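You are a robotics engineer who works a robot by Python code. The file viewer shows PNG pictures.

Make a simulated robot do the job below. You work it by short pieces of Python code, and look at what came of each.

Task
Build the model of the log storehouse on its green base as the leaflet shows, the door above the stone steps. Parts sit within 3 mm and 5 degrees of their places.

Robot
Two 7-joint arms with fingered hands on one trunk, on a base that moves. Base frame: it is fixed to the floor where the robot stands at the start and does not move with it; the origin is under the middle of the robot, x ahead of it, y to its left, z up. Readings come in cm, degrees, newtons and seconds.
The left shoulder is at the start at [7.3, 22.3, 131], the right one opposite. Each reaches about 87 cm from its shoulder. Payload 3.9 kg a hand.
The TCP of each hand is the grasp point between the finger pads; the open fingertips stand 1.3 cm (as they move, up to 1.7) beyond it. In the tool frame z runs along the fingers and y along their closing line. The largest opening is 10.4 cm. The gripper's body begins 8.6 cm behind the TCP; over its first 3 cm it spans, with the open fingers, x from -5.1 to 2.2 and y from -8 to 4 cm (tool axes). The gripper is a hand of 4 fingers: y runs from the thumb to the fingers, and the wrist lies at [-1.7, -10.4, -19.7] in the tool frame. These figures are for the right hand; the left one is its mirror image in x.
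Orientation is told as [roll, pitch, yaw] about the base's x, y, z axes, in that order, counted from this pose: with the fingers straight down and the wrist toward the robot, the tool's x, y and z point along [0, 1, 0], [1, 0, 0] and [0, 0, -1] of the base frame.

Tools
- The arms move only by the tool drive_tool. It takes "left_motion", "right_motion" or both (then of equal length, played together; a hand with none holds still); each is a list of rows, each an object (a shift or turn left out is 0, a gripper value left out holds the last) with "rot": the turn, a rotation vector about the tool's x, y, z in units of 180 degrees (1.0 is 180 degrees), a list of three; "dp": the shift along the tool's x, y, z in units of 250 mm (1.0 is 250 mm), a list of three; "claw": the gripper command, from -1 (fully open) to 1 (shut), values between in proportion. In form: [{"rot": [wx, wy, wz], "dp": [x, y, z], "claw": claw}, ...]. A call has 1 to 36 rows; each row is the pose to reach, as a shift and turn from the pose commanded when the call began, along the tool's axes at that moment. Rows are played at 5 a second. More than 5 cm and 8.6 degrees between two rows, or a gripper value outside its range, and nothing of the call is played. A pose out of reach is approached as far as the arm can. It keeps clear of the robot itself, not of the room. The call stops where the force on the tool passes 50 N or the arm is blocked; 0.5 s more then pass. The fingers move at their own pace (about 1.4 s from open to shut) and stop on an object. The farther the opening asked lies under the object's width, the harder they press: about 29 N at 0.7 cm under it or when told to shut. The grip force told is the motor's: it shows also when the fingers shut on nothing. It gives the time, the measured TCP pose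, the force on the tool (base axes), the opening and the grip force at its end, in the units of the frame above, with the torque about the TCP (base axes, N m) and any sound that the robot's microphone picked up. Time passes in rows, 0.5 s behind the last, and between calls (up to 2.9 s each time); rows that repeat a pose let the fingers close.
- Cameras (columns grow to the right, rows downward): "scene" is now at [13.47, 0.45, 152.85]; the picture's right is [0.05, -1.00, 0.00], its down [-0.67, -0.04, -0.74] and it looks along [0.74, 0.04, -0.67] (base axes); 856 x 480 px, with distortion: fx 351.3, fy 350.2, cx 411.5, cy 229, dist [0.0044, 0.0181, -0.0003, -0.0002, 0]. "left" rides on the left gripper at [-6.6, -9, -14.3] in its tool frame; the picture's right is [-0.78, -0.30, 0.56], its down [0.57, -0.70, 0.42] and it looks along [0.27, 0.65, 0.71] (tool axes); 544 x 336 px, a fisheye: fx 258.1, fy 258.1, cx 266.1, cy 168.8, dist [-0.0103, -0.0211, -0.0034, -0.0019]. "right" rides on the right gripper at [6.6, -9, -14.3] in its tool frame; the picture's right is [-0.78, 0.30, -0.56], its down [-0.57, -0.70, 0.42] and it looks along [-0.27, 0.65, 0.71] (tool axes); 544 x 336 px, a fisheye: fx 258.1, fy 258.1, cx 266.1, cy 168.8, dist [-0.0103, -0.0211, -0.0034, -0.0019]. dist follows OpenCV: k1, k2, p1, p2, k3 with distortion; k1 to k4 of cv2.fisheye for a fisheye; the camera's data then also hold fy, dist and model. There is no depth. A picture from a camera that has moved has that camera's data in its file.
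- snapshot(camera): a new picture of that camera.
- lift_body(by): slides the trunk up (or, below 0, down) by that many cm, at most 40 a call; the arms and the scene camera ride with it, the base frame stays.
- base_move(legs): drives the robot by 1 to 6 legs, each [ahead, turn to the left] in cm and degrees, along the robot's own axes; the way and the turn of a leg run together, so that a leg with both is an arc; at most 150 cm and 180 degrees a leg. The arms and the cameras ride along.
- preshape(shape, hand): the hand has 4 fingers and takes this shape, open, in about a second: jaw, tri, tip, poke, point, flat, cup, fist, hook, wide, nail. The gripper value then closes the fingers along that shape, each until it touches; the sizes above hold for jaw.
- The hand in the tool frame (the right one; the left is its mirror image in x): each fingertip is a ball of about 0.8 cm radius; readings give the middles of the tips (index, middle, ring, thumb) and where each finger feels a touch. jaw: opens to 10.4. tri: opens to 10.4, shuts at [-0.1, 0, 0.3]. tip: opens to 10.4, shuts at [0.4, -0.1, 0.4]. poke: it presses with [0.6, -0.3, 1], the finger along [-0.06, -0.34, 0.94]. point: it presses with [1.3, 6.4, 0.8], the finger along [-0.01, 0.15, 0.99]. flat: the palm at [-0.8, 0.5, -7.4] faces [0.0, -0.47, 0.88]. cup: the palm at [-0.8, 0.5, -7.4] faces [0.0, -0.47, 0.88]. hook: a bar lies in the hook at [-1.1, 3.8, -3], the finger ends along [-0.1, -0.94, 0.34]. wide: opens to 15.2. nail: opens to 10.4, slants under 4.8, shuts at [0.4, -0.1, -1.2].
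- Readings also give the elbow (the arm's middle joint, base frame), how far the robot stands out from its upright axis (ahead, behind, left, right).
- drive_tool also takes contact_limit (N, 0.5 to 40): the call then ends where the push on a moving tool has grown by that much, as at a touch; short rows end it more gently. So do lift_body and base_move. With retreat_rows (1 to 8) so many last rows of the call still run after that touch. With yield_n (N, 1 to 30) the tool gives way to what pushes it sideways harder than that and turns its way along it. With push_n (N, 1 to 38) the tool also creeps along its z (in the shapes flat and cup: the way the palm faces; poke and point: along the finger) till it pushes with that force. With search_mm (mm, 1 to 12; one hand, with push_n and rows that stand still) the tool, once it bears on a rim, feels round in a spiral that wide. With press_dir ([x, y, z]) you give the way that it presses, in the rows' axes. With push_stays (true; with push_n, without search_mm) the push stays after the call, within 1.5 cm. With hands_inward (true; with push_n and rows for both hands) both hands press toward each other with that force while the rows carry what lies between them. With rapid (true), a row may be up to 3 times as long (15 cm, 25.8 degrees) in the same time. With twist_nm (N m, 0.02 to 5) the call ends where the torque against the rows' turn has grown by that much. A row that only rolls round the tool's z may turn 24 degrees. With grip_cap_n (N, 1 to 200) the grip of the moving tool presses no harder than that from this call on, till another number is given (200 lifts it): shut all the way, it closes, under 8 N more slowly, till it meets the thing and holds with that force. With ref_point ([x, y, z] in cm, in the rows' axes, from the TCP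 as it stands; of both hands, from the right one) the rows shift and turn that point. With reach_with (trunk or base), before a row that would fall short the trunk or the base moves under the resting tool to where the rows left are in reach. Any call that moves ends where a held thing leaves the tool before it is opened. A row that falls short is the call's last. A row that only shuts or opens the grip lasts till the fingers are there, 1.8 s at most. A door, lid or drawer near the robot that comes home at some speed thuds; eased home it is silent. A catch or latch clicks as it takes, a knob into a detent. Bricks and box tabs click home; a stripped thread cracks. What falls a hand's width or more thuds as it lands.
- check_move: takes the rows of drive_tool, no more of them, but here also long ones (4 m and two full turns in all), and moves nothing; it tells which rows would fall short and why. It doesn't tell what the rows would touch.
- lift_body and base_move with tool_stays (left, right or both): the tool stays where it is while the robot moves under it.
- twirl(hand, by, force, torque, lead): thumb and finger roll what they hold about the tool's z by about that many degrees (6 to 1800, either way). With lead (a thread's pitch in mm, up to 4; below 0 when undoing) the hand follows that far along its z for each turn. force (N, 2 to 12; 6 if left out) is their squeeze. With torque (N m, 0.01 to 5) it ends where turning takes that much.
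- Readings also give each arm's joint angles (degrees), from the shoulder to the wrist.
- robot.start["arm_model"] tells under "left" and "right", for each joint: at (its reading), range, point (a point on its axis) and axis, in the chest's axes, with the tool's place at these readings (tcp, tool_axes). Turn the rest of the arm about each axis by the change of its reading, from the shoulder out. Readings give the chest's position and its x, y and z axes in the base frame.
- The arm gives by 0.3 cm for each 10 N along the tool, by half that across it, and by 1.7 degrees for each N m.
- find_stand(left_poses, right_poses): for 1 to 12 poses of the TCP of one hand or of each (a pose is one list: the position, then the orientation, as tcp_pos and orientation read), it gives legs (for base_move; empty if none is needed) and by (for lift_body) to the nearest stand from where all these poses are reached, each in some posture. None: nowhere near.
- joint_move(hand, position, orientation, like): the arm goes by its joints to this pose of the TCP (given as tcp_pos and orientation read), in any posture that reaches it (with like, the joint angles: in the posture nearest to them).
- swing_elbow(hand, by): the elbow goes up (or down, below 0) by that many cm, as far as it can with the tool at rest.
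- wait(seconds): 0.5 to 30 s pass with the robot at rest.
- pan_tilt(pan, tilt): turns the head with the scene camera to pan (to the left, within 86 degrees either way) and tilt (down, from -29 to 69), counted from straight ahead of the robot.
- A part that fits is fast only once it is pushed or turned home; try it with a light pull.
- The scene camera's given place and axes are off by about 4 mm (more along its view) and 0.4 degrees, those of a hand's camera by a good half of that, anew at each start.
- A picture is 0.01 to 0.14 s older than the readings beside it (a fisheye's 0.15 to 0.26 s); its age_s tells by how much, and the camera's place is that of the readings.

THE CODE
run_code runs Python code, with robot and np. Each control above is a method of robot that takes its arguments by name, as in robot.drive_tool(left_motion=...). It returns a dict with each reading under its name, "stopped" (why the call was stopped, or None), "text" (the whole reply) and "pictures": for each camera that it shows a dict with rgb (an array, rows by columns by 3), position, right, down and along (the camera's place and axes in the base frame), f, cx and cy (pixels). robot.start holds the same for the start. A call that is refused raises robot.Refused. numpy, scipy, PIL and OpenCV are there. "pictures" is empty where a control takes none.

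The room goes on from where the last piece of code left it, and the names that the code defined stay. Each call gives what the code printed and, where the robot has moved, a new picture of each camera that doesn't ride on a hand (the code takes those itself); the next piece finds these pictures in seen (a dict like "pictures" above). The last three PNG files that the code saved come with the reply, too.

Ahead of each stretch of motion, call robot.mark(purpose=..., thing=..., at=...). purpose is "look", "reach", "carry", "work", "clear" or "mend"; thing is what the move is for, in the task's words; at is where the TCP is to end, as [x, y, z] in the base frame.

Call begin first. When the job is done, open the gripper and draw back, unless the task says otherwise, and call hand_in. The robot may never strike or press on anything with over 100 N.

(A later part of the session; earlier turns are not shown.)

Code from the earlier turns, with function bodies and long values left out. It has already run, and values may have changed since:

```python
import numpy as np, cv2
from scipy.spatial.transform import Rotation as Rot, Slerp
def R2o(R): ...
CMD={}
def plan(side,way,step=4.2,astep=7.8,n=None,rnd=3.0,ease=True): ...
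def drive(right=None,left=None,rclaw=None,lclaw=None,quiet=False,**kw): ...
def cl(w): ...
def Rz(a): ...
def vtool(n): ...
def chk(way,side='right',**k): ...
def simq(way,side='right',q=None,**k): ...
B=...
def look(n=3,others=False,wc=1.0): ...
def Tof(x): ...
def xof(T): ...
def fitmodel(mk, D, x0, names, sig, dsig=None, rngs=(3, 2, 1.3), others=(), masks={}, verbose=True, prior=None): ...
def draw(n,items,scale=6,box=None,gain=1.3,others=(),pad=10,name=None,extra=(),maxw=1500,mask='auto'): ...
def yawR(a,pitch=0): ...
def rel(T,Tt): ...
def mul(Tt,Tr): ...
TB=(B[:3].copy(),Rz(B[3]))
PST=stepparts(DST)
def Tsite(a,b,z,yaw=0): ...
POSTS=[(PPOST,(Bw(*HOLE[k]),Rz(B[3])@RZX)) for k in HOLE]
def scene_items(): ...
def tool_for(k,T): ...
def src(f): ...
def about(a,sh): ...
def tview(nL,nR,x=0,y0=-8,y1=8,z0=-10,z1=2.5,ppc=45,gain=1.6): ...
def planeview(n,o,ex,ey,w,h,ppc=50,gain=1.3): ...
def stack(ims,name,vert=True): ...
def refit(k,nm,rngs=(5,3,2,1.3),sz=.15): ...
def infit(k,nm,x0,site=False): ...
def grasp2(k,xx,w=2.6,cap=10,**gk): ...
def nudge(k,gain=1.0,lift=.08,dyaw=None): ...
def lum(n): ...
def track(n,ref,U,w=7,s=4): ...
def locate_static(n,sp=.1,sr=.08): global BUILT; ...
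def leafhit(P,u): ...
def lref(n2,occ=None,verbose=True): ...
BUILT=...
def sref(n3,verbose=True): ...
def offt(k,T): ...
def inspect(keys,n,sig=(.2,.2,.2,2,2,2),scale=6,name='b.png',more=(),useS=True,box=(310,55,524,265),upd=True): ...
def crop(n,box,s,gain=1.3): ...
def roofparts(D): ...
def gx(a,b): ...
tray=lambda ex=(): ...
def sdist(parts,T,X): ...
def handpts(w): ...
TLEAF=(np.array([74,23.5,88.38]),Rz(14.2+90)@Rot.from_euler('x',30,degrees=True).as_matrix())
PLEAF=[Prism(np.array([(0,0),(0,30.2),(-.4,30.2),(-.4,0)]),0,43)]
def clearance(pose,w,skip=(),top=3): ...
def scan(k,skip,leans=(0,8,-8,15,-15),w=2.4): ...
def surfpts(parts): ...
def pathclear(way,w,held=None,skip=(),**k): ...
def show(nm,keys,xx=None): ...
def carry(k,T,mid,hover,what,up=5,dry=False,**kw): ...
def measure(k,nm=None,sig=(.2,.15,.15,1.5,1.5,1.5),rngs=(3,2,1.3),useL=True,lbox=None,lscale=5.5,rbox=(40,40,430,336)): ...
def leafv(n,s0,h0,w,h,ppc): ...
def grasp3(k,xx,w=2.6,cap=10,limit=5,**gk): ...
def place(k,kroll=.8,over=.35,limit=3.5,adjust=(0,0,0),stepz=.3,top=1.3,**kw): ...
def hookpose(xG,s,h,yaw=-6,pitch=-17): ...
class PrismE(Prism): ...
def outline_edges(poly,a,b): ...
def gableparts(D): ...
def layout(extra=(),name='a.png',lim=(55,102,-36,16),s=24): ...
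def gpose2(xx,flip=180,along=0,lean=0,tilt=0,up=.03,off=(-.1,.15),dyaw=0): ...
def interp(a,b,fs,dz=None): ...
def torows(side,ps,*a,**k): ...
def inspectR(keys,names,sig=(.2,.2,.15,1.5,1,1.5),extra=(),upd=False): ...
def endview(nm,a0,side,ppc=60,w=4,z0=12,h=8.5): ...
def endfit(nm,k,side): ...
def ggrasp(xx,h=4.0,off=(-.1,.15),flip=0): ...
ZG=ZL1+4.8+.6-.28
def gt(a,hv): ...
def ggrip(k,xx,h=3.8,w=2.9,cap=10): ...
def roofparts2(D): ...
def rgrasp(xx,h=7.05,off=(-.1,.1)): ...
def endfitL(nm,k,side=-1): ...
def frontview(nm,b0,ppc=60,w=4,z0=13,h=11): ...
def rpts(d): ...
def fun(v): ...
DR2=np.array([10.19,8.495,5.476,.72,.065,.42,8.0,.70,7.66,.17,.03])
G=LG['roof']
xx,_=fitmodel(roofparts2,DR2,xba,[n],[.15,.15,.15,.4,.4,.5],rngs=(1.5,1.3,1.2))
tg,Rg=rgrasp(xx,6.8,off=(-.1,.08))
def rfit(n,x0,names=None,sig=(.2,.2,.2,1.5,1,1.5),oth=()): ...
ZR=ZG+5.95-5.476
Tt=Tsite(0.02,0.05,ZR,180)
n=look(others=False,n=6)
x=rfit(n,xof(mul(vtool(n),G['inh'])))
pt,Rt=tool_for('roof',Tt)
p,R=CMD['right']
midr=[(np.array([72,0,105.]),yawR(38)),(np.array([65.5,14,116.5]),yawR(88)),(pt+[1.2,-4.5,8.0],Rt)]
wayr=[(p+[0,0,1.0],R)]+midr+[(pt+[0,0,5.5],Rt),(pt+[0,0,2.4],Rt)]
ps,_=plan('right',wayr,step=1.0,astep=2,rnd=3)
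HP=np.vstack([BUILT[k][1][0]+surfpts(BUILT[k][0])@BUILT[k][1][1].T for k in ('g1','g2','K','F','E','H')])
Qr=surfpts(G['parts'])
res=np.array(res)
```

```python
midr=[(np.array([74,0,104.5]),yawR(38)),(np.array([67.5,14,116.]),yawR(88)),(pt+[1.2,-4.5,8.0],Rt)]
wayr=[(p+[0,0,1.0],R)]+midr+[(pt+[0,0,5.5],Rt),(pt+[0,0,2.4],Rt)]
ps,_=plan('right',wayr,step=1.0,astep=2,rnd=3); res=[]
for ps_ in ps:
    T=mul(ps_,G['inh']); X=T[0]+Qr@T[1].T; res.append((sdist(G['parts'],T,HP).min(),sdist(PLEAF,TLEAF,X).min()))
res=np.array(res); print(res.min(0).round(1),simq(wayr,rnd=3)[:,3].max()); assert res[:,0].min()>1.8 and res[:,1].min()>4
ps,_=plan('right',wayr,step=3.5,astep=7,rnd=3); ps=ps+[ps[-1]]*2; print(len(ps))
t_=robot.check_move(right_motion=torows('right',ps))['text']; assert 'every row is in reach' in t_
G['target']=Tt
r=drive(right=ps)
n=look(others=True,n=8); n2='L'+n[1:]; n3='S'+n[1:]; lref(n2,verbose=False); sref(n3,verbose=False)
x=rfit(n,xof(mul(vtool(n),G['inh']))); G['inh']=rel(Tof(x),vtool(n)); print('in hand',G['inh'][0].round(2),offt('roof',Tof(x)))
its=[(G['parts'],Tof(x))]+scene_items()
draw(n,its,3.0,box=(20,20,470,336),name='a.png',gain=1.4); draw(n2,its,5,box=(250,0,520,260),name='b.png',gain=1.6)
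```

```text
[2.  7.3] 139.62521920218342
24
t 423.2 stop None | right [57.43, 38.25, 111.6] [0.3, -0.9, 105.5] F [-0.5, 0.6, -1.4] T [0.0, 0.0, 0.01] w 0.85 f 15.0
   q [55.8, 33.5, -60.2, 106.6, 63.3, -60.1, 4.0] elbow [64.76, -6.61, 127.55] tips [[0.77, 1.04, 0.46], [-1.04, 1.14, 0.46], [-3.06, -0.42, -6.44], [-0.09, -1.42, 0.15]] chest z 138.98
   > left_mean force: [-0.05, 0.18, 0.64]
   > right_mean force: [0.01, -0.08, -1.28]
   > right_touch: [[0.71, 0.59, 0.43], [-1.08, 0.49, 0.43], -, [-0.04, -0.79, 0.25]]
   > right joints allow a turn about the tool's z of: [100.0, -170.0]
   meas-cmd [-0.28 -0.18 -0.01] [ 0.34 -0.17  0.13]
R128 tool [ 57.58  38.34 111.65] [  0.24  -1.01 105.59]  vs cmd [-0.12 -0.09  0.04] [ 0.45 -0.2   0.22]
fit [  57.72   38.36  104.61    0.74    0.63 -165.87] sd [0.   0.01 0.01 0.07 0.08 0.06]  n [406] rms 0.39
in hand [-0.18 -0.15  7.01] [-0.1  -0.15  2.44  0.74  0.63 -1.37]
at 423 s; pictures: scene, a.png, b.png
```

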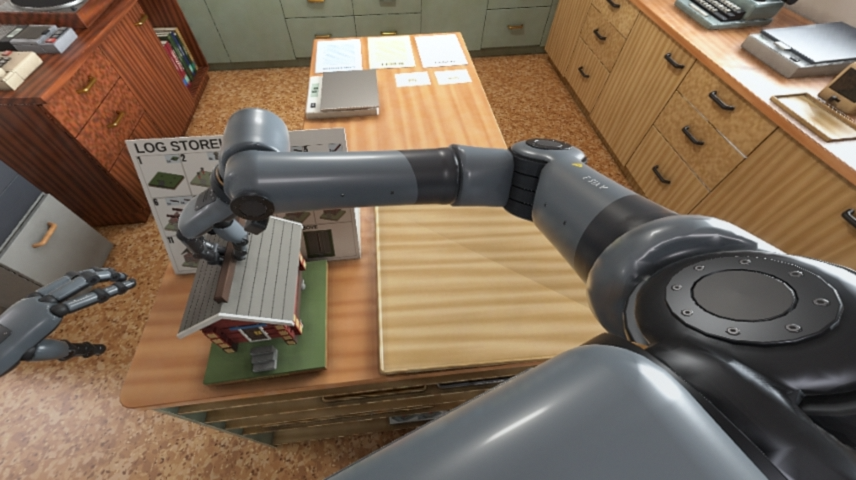

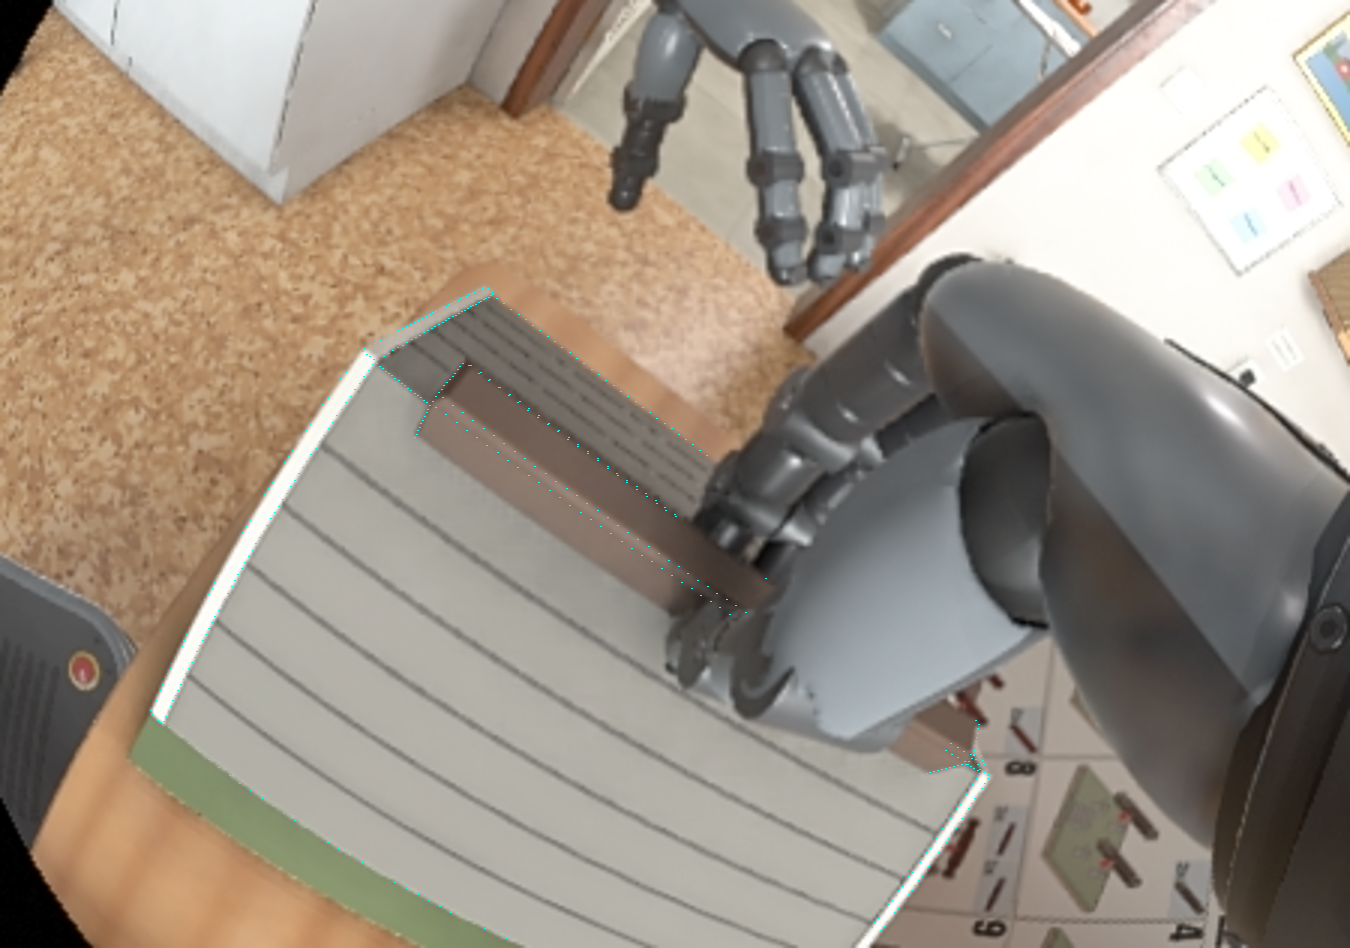

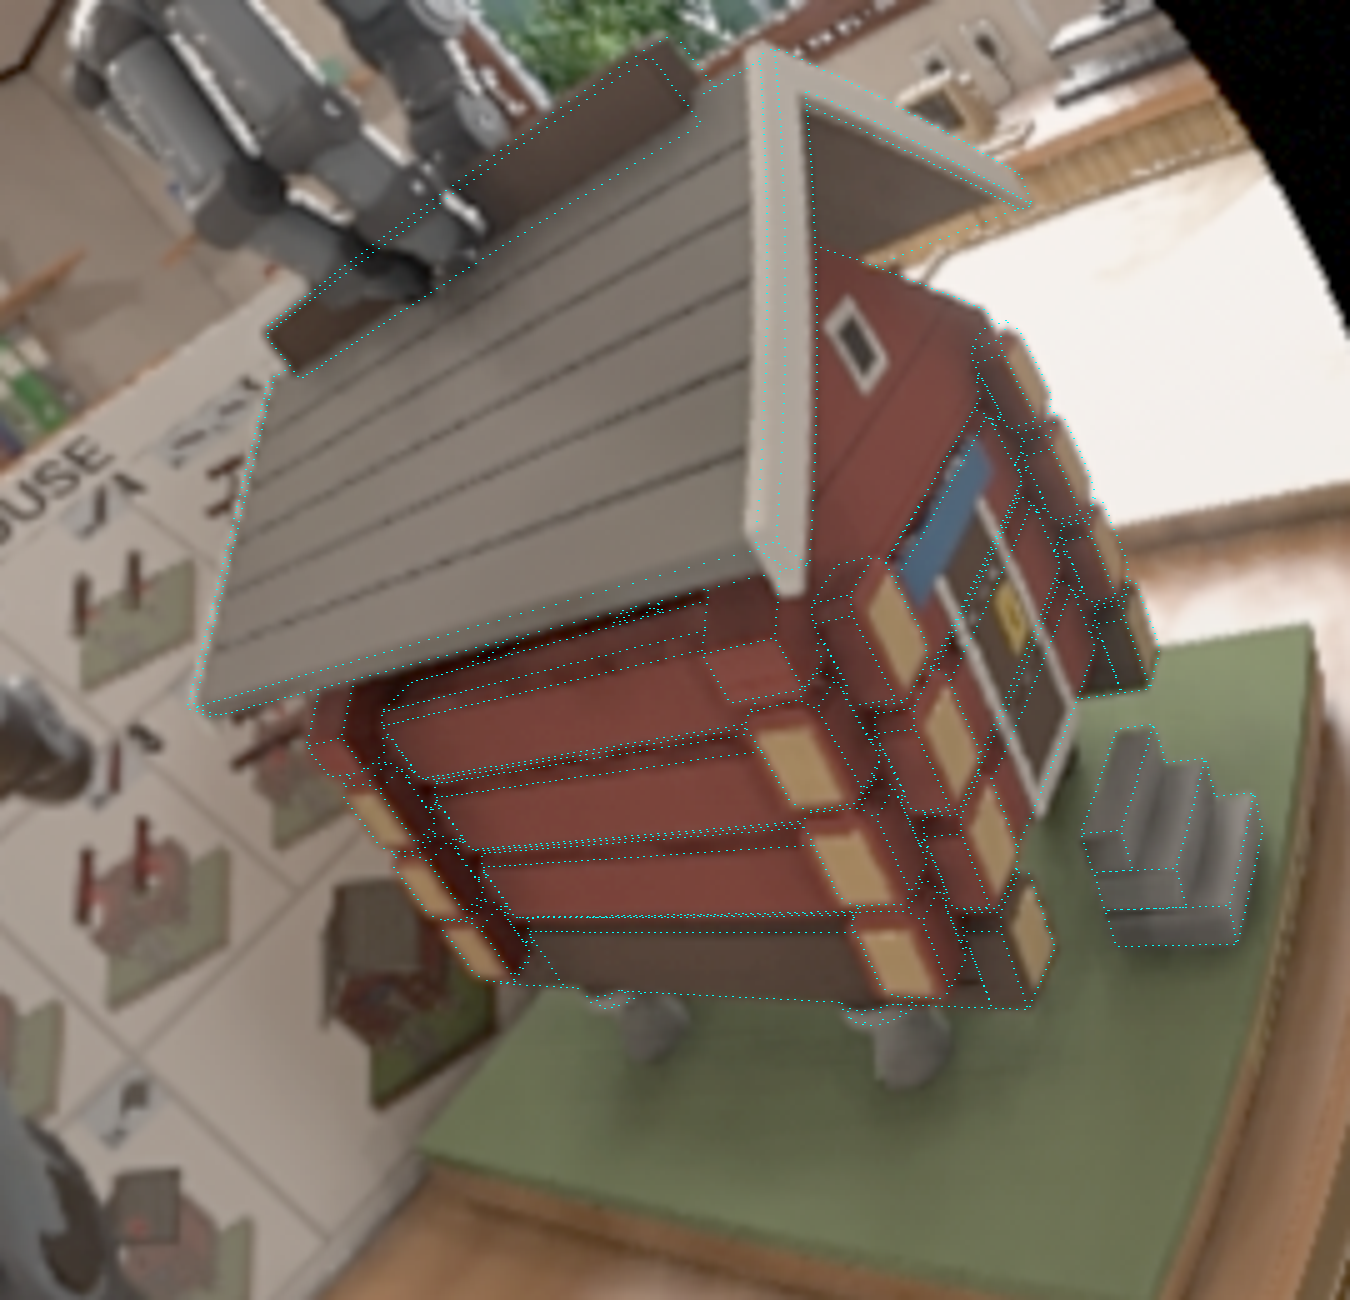

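```python
oth=scene_items()
for names in ([n2],[n3],[n2,n3]):
    xa,_=fitmodel(roofparts2,DR2,x,names,(.2,.2,.2,1.5,1,1.5),rngs=(2,1.5,1.3,1.2),others=oth,verbose=False); print(names,offt('roof',Tof(xa)))
xa,Da=fitmodel(roofparts2,DR2,xa,[n2,n3],(.2,.2,.2,1.5,1,1.5),dsig=[.1,.1,.1,.08,.03,.001,.1,.02,.1,.001,.1],rngs=(1.5,1.3,1.2,1.2),others=oth); print(offt('roof',Tof(xa)))
its=[(roofparts2(Da),Tof(xa))]+scene_items()
draw(n3,its,8,box=(165,205,335,365),name='a.png',gain=1.3); draw(n2,its,7,box=(280,0,470,160),name='b.png',gain=1.6)
```

```text
['L128'] [ 0.11 -0.3   2.45  1.19  0.54 -1.27]
['S128'] [-0.15 -0.49  2.9   1.69  0.68 -1.79]
['L128', 'S128'] [-0.08 -0.31  2.59  1.62  0.14 -1.59]
fit [  57.88   38.17  104.67    1.95   -0.09 -166.55] sd [0.02 0.01 0.01 0.08 0.06 0.05] [10.283  8.486  5.4    0.909  0.073  0.42   8.023  0.712  7.707  0.17   0.018] n [444, 402] rms 0.49
[ 0.   -0.37  2.5   1.95 -0.09 -2.05]
at 423 s; pictures: a.png, b.png
```

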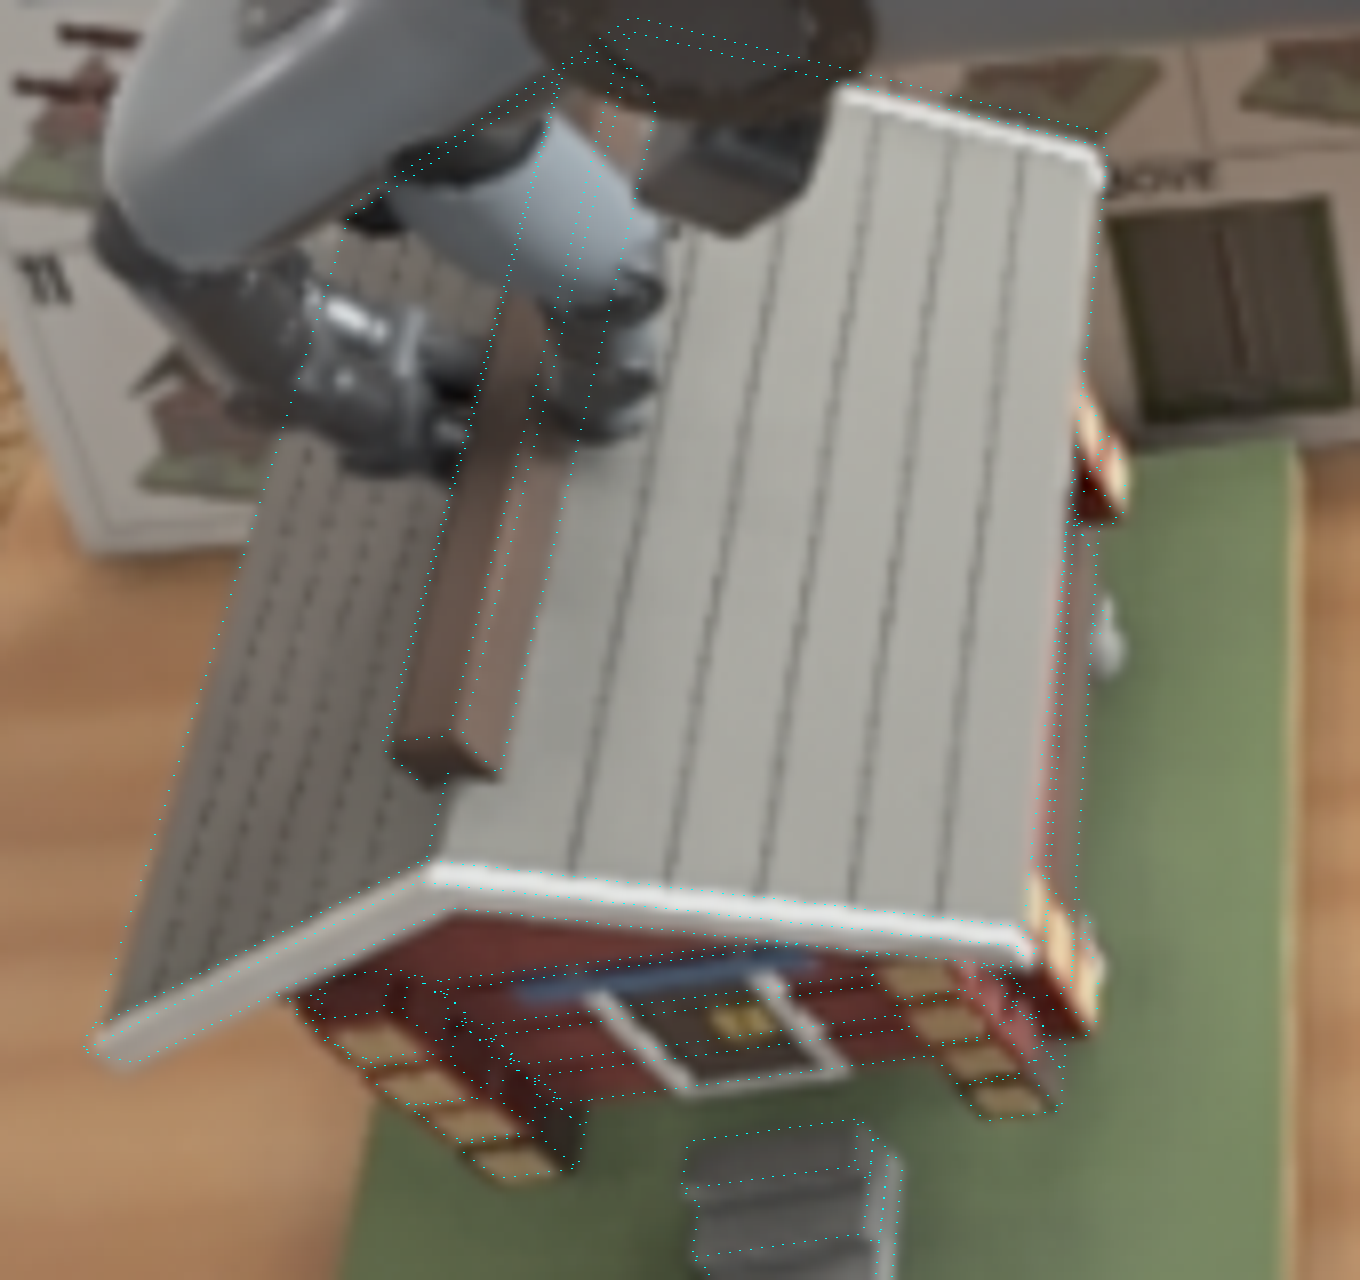

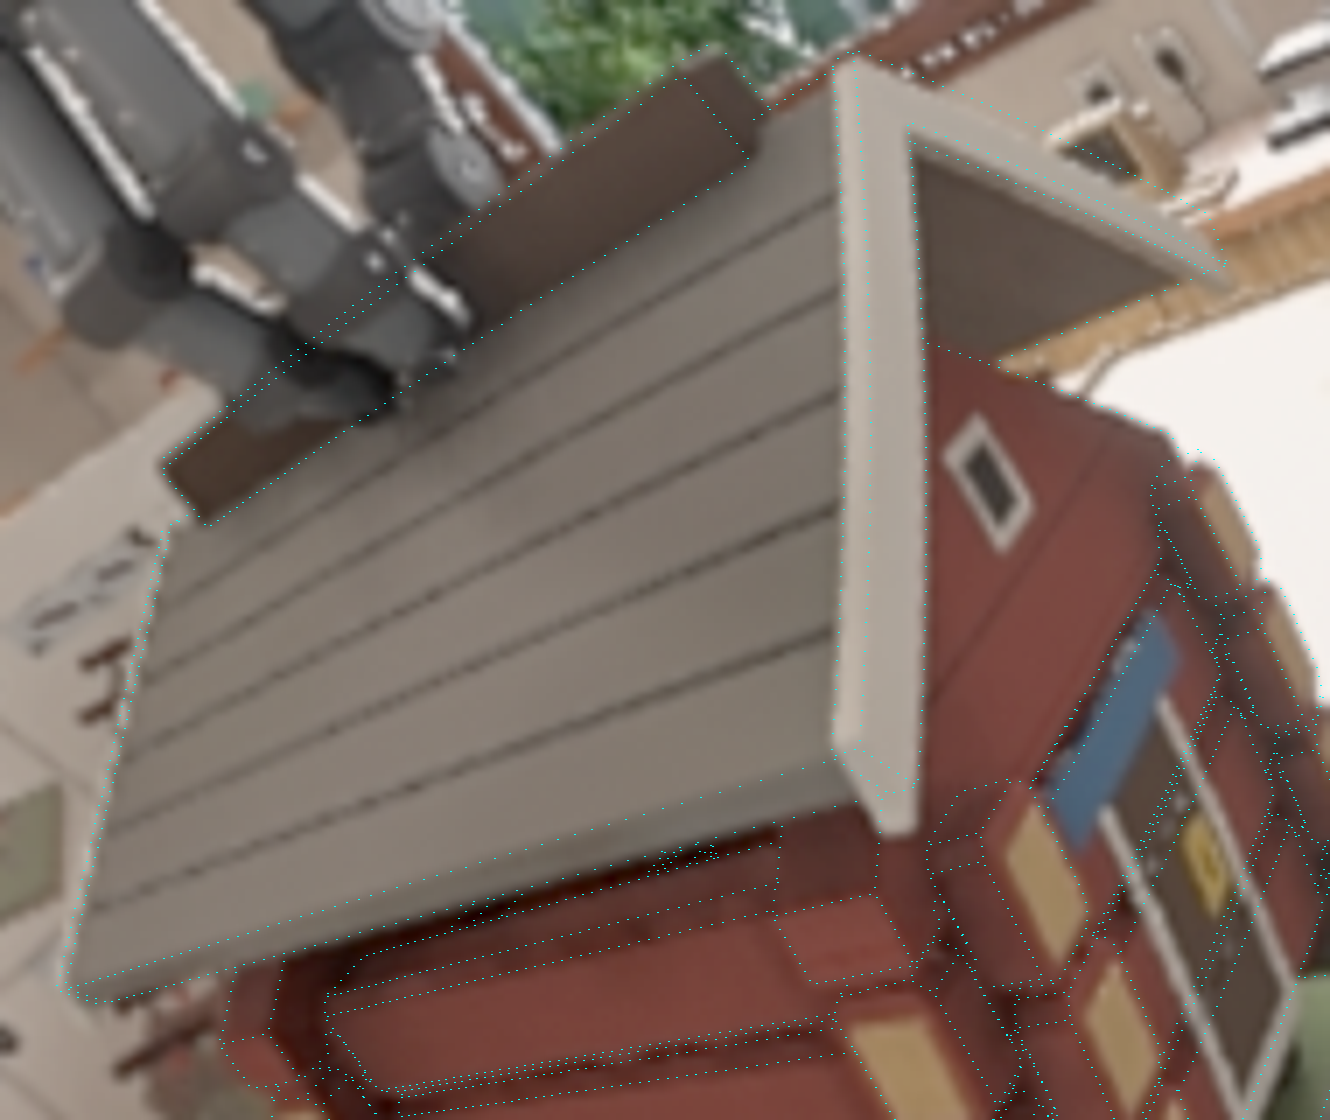

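```python
DR3=np.array([10.19,8.60,5.54,.5,.1,.42,8.0,.70,7.5,.17,.35])
x3=x.copy(); x3[2]+=.155; x3[:2]+=Rz(B[3])[:2,1]*-.1
xa,Da=fitmodel(roofparts2,DR3,x3,[n2,n3],(.2,.2,.2,1.5,1,1.5),dsig=[.1,.1,.1,.05,.04,.001,.1,.02,.1,.001,.08],rngs=(1.5,1.3,1.2,1.2),others=oth); print(offt('roof',Tof(xa)))
xa,Da=fitmodel(roofparts2,Da,xa,[n2,n3],(.2,.2,.2,1.5,1,1.5),dsig=[.1,.1,.1,.05,.04,.001,.1,.02,.1,.001,.08],rngs=(1.2,1.2),others=oth); print(offt('roof',Tof(xa)))
for names in ([n2],[n3],[n]):
    xb_,_=fitmodel(roofparts2,Da,xa,names,(.2,.2,.2,1.5,1,1.5),rngs=(2,1.5,1.3,1.2),others=oth,verbose=False); print(names,offt('roof',Tof(xb_)))
its=[(roofparts2(Da),Tof(xa))]+scene_items()
draw(n3,its,8,box=(165,205,335,365),name='a.png',gain=1.3); draw(n2,its,7,box=(280,0,470,160),name='b.png',gain=1.6)
```

```text
fit [  57.78   38.22  104.77    1.5     0.47 -166.56] sd [0.02 0.01 0.02 0.08 0.07 0.06] [10.066  8.663  5.707  0.556  0.096  0.42   7.864  0.696  7.635  0.17   0.374] n [439, 411] rms 0.48
[-0.09 -0.3   2.6   1.5   0.47 -2.06]
fit [  57.76   38.21  104.76    1.51    0.5  -166.58] sd [0.02 0.01 0.02 0.08 0.07 0.06] [10.05   8.661  5.709  0.566  0.095  0.42   7.83   0.697  7.654  0.17   0.367] n [439, 399] rms 0.47
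[-0.1  -0.3   2.6   1.51  0.5  -2.07]
['L128'] [-0.13 -0.19  2.6   1.38  0.35 -1.8 ]
['S128'] [-0.1  -0.28  2.56  1.55  0.79 -1.79]
['R128'] [-0.15 -0.13  2.56  1.44  1.5  -2.03]
at 423 s; pictures: a.png, b.png
```

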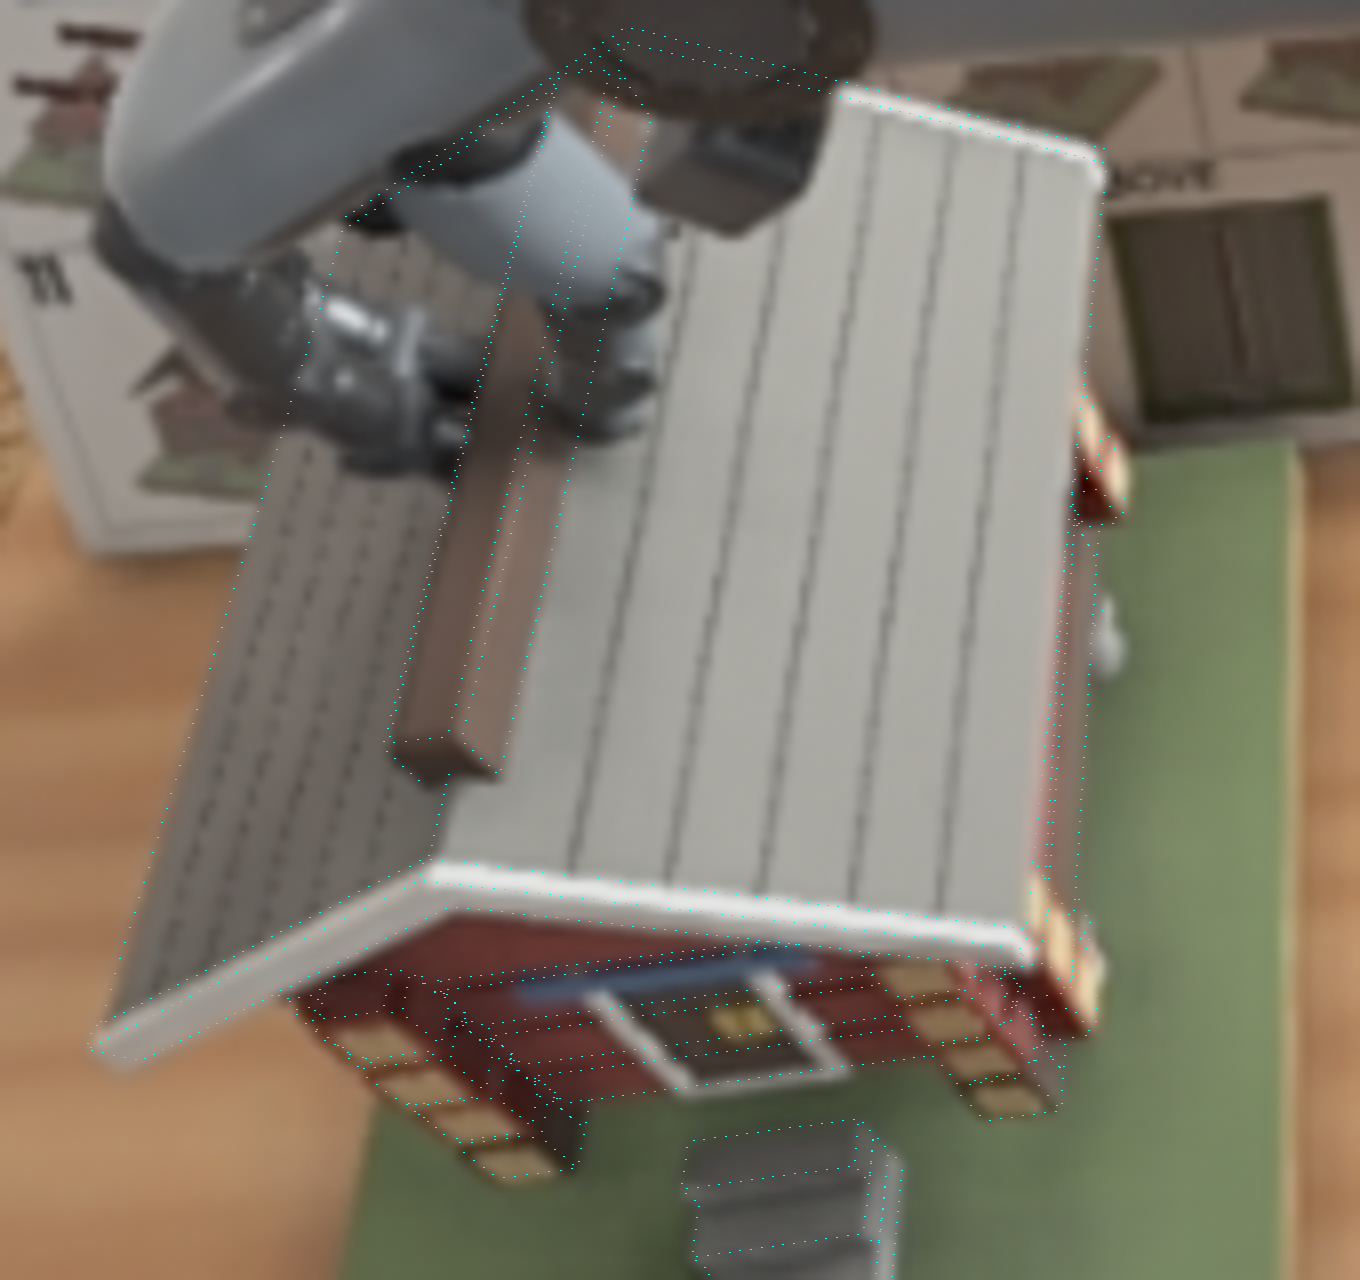

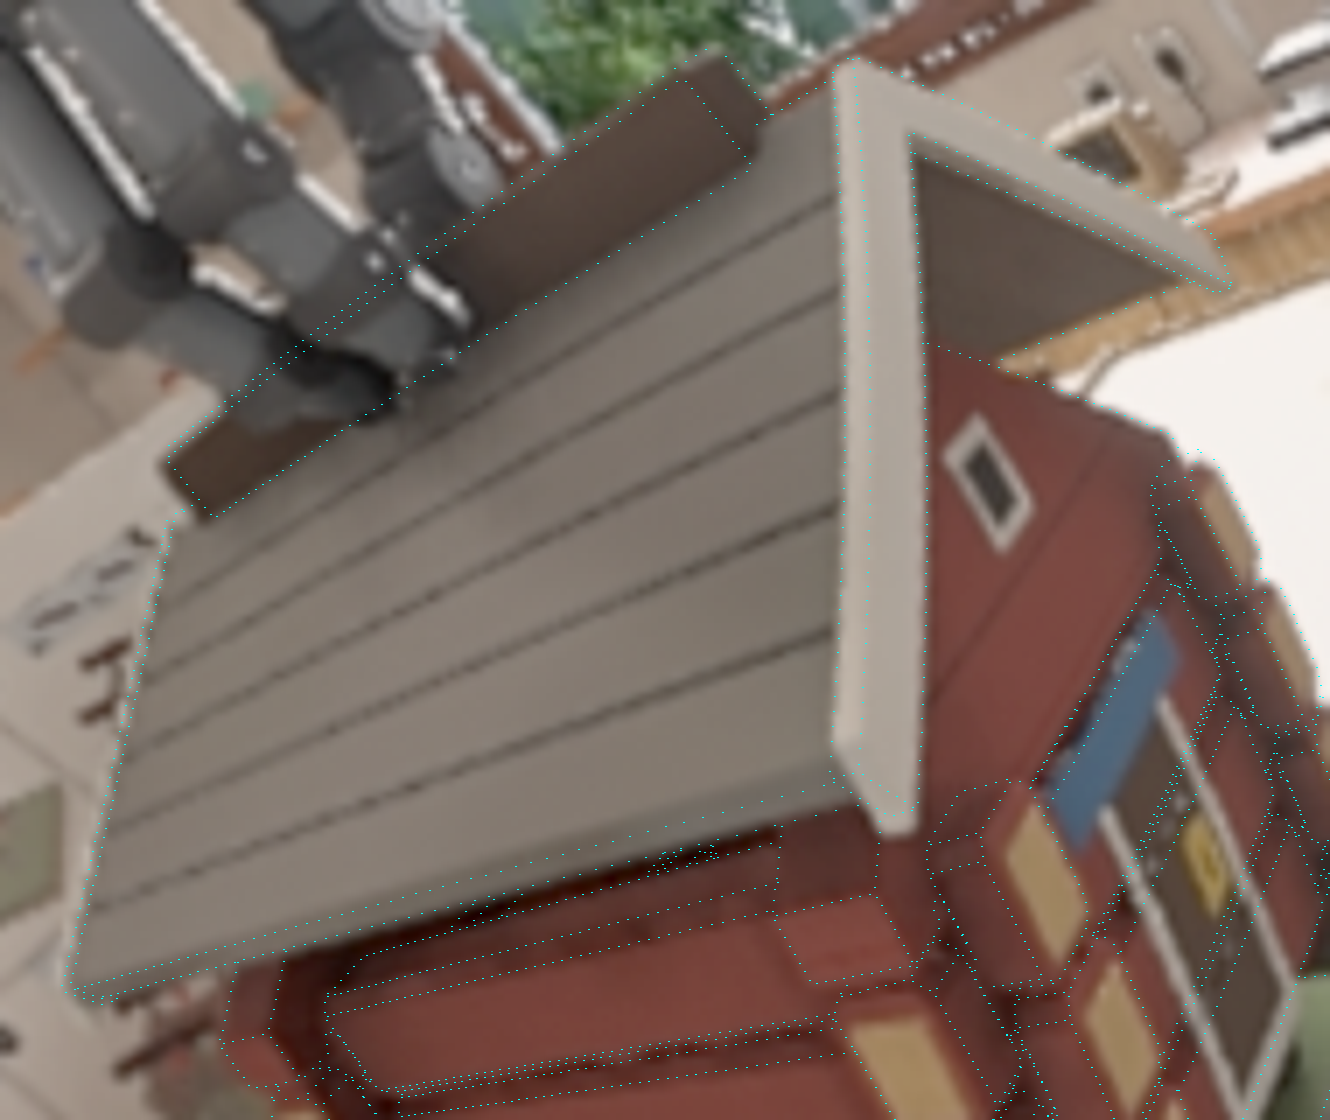

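```python
DR2=Da.copy(); DR2[0]=10.11; DR2[6]=7.93; G['D']=DR2; G['parts']=roofparts2(DR2)
ZRold=ZR; Told=G['target']
Tn=(Told[0]+Rz(B[3])@np.array([-.09,-.22,2.58]),Told[1]@Rot.from_euler('xyz',[1.3,.6,-1.75],degrees=True).as_matrix())
G['inh']=rel(Tn,vtool(n)); CMD['right']=vtool(n); RH=n
ZR=ZG+5.95-DR2[2]; Tt=Tsite(0.03,0.06,ZR,180); G['target']=Tt; print(ZR,offt('roof',Tn))
ps=[tool_for('roof',(Tt[0]+[0,0,z],Tt[1])) for z in (2.4,1.8,1.3,1.2,1.2)]
r=drive(right=ps,contact_limit=3)
def rmeasure(x0=None,useR=True,draws=True):
    n=look(others=True,n=8); n2='L'+n[1:]; n3='S'+n[1:]; lref(n2,verbose=False); sref(n3,verbose=False)
    x0=xof(mul(vtool(n),G['inh'])) if x0 is None else x0; oth=[v for k,v in BUILT.items() if k!='roof']+[(PST,TB)]+POSTS
    print('by arm',offt('roof',Tof(x0))); out={}
    xa,_=fitmodel(roofparts2,DR2,x0,[n2,n3],(.2,.2,.25,1.5,1,1.5),rngs=(2,1.5,1.3,1.2),others=oth,verbose=False); print('L+S',offt('roof',Tof(xa)))
    for names in ([n2],[n3])+(([n],) if useR else ()):
        xb_,_=fitmodel(roofparts2,DR2,xa if names!=[n] else x0,names,(.15,.15,.1,1.,1,1.),rngs=(1.5,1.3,1.2),others=oth,verbose=False); print(names,offt('roof',Tof(xb_))); out[names[0][0]]=xb_
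    G['now']=Tof(xa); its=[(G['parts'],Tof(xa))]+oth
    if draws: draw(n3,its,7,box=(165,205,340,385),name='a.png',gain=1.3); draw(n2,its,6,box=(280,0,500,200),name='b.png',gain=1.6)
    return n,xa,out
n,xa,out=rmeasure()
```

```text
11.551349050502512 [-0.1  -0.23  2.81  1.3   0.6  -1.75]
t 424.4 stop None | right [57.77, 38.46, 110.05] [1.1, -2.0, 107.0] F [-0.3, -0.5, -0.8] T [0.0, -0.01, -0.03] w 0.85 f 15.1
   q [54.4, 33.1, -60.5, 104.7, 64.6, -57.7, 0.3] elbow [64.67, -6.67, 126.54] tips [[0.77, 1.04, 0.46], [-1.04, 1.14, 0.46], [-3.06, -0.42, -6.44], [-0.09, -1.42, 0.15]] chest z 138.98
   > right_touch: [[0.83, 0.51, 0.43], [-1.06, 0.54, 0.44], -, [-0.01, -0.75, 0.32]]
   > right joints allow a turn about the tool's z of: [110.0, -170.0]
   meas-cmd [0.05 0.01 0.04] [-0.4   0.19 -0.32]
R129 tool [ 57.78  38.34 110.1 ] [  1.02  -1.92 107.03]  vs cmd [ 0.06 -0.11  0.09] [-0.45  0.09 -0.29]
by arm [ 0.   -0.08  1.24  0.41 -0.21 -0.29]
L+S [ 0.1  -0.1   1.26  0.28 -0.38 -0.55]
['L129'] [ 0.07  0.01  1.28  0.14 -0.51 -0.31]
['S129'] [ 0.15 -0.07  1.15  0.53 -0.01 -0.35]
['R129'] [-0.06 -0.08  1.26  0.56 -0.69  0.28]
at 424 s; pictures: scene, a.png, b.png
```

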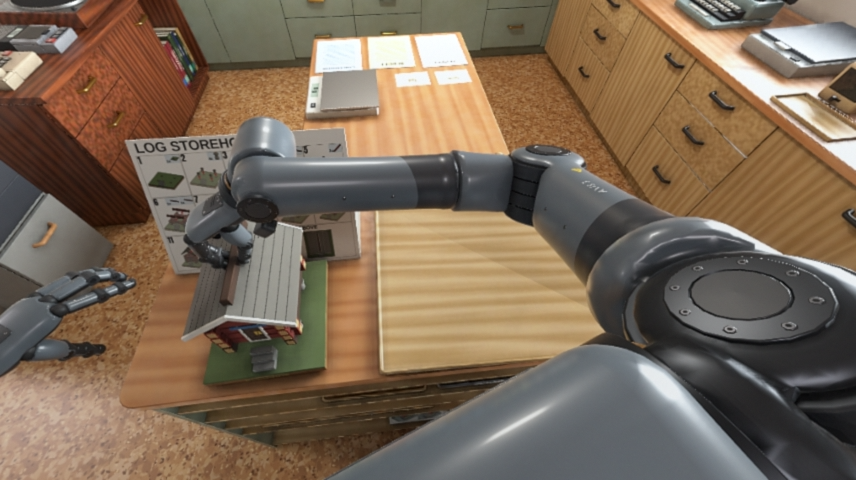

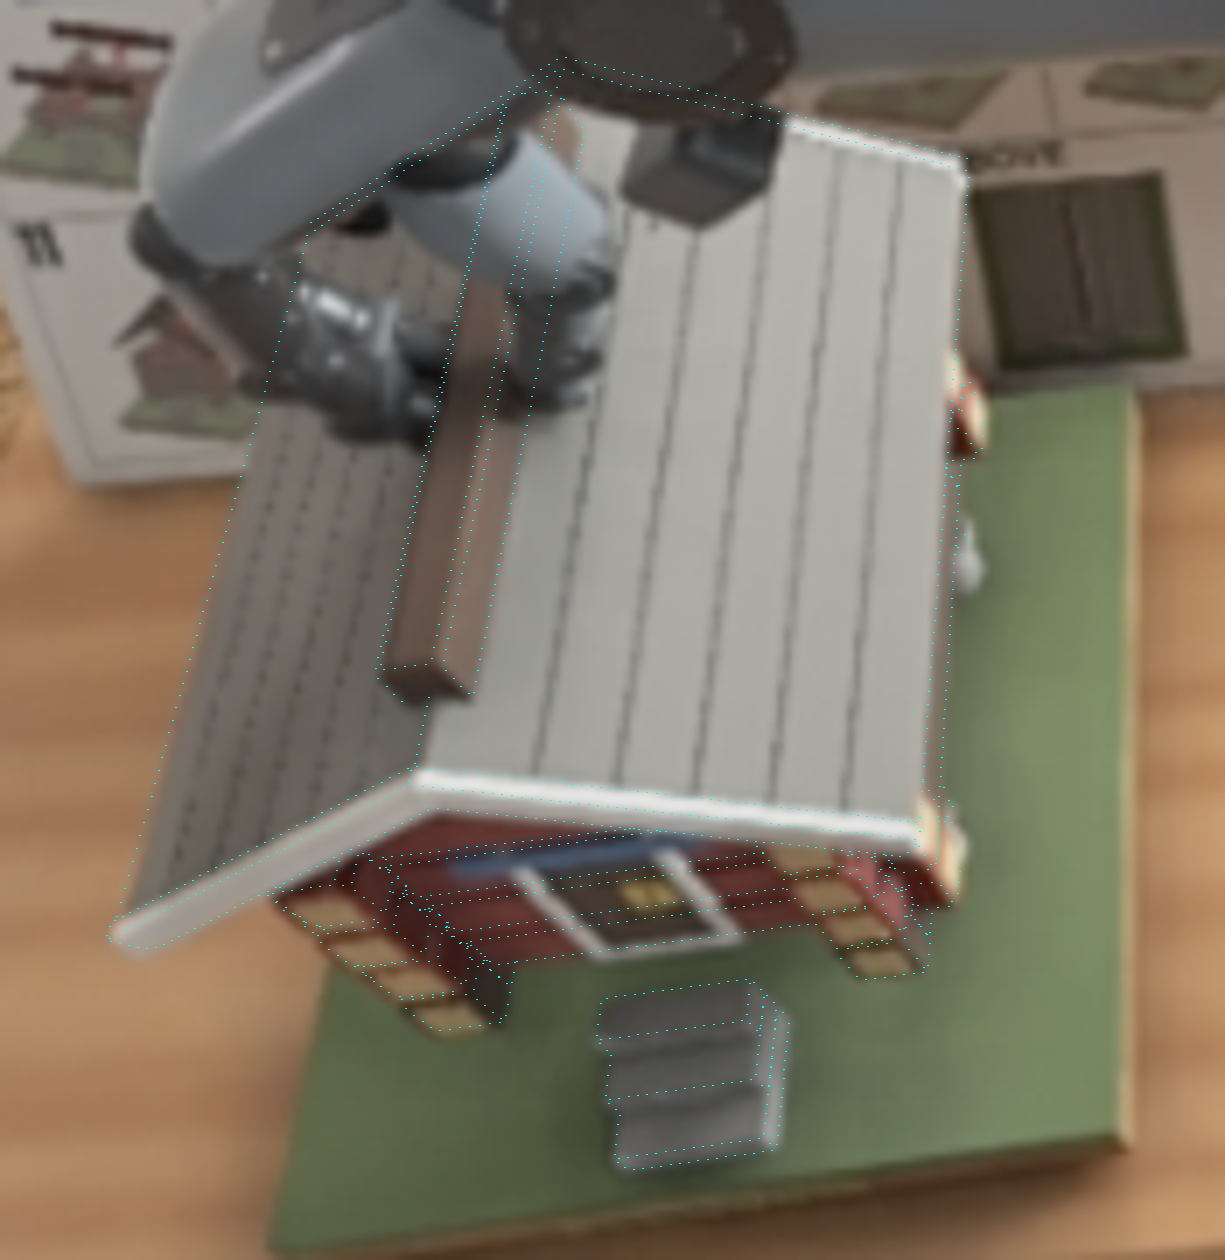

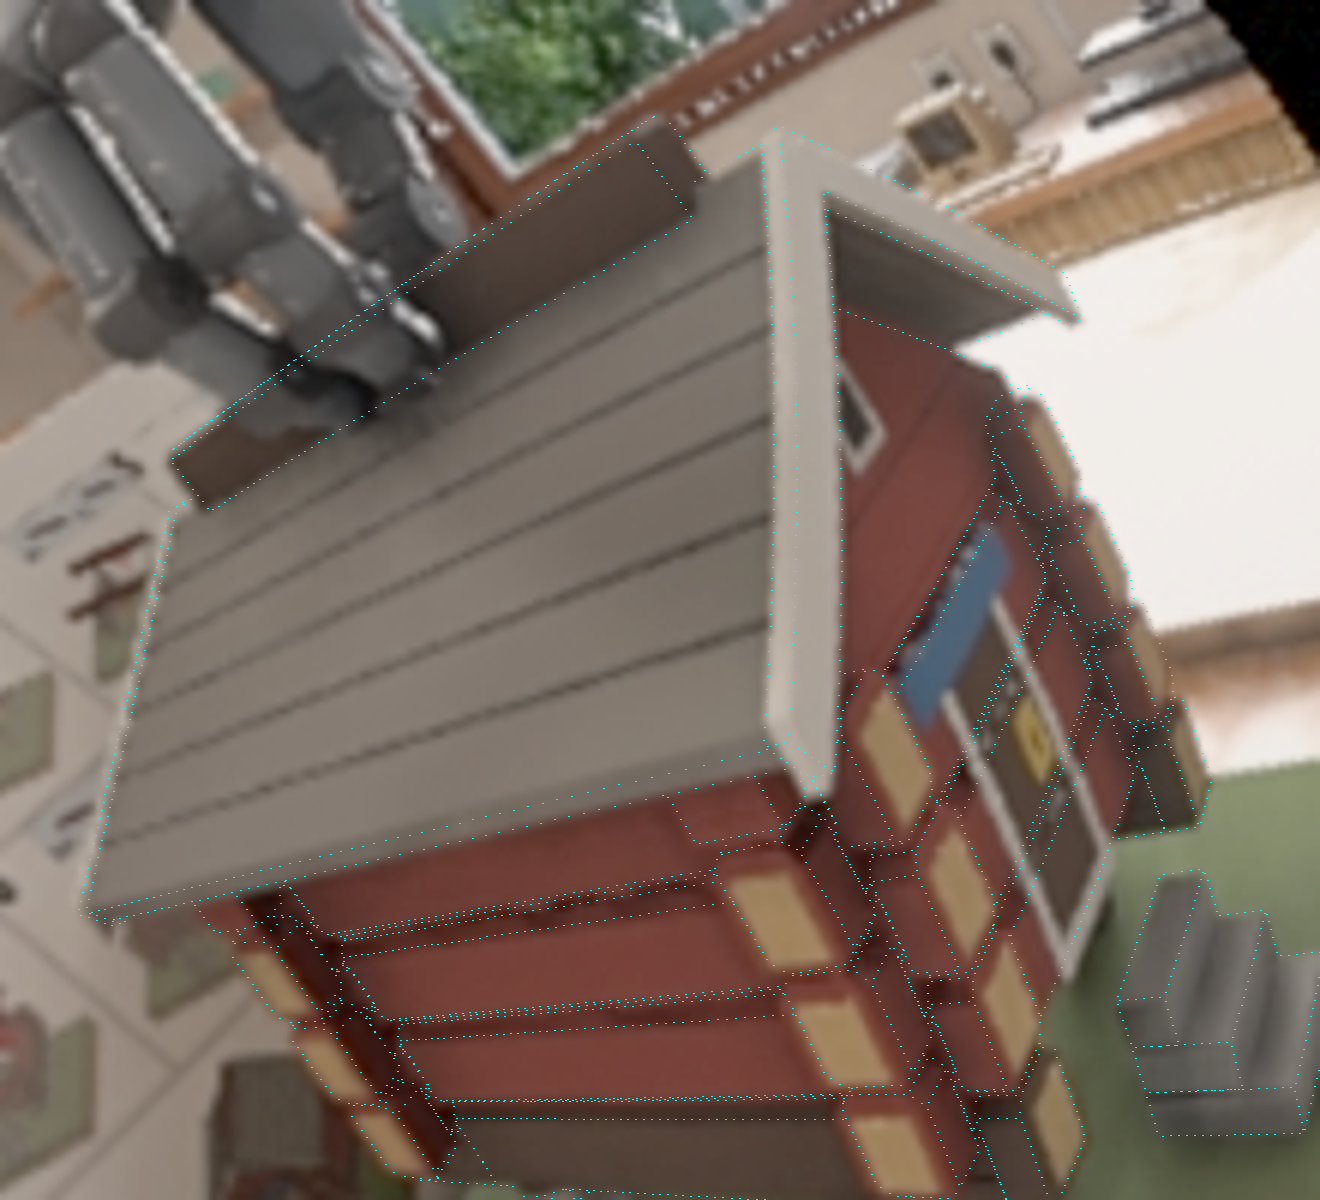

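```python
Tn=(Tt[0]+Rz(B[3])@np.array([.05,-.05,1.26]),Tt[1]@Rot.from_euler('xyz',[.3,-.35,-.3],degrees=True).as_matrix())
G['inh']=rel(Tn,vtool(n)); CMD['right']=vtool(n)
ps=[tool_for('roof',(Tt[0]+[0,0,z],Tt[1])) for z in (1.0,.75,.5,.25,0,-.25,-.5,-.5)]
r=drive(right=ps,contact_limit=3.5)
n,xa,out=rmeasure()
```

```text
t 426.5 stop stopped in row 8 (right hand): the force on the tool changed by as much as was asked; the commanded pose now lies on the row's line, as far along as the tool got | right [57.64, 38.36, 108.71] [0.5, -2.3, 107.5] F [0.4, -0.8, -0.9] T [-0.04, -0.03, -0.02] w 0.91 f 15.5
   q [53.4, 32.7, -61.4, 104.0, 63.5, -56.3, -0.8] elbow [64.29, -7.08, 126.16] tips [[0.77, 1.04, 0.46], [-1.04, 1.14, 0.46], [-3.06, -0.42, -6.44], [0.0, -1.37, 0.38]] chest z 138.98
   > right_touch: [[0.74, 0.54, 0.42], [-1.12, 0.52, 0.21], -, [-0.03, -0.77, 0.3]]
   > right joints allow a turn about the tool's z of: [110.0, -160.0]
   > stopped in row 8 (right hand): the force on the tool changed by as much as was asked; the commanded pose now lies on the row's line, as far along as the tool got
   meas-cmd [-0.02 -0.06  0.42] [ 0.13 -0.13  0.16]
   (synced)
R130 tool [ 57.59  38.34 108.72] [  0.56  -2.34 107.49]  vs cmd [-0.05 -0.02  0.01] [ 0.02  0.07 -0.01]
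by arm [-0.05 -0.03 -0.07 -0.13  0.09  0.15]
L+S [ 0.09 -0.15 -0.04  0.73  0.2  -0.47]
['L130'] [ 0.05 -0.03 -0.02  0.53  0.08 -0.26]
['S130'] [ 0.09 -0.11 -0.14  0.92  0.22 -0.21]
['R130'] [-0.13 -0.03 -0.09 -0.5   0.41 -0.2 ]
at 426 s; pictures: scene, a.png, b.png
```

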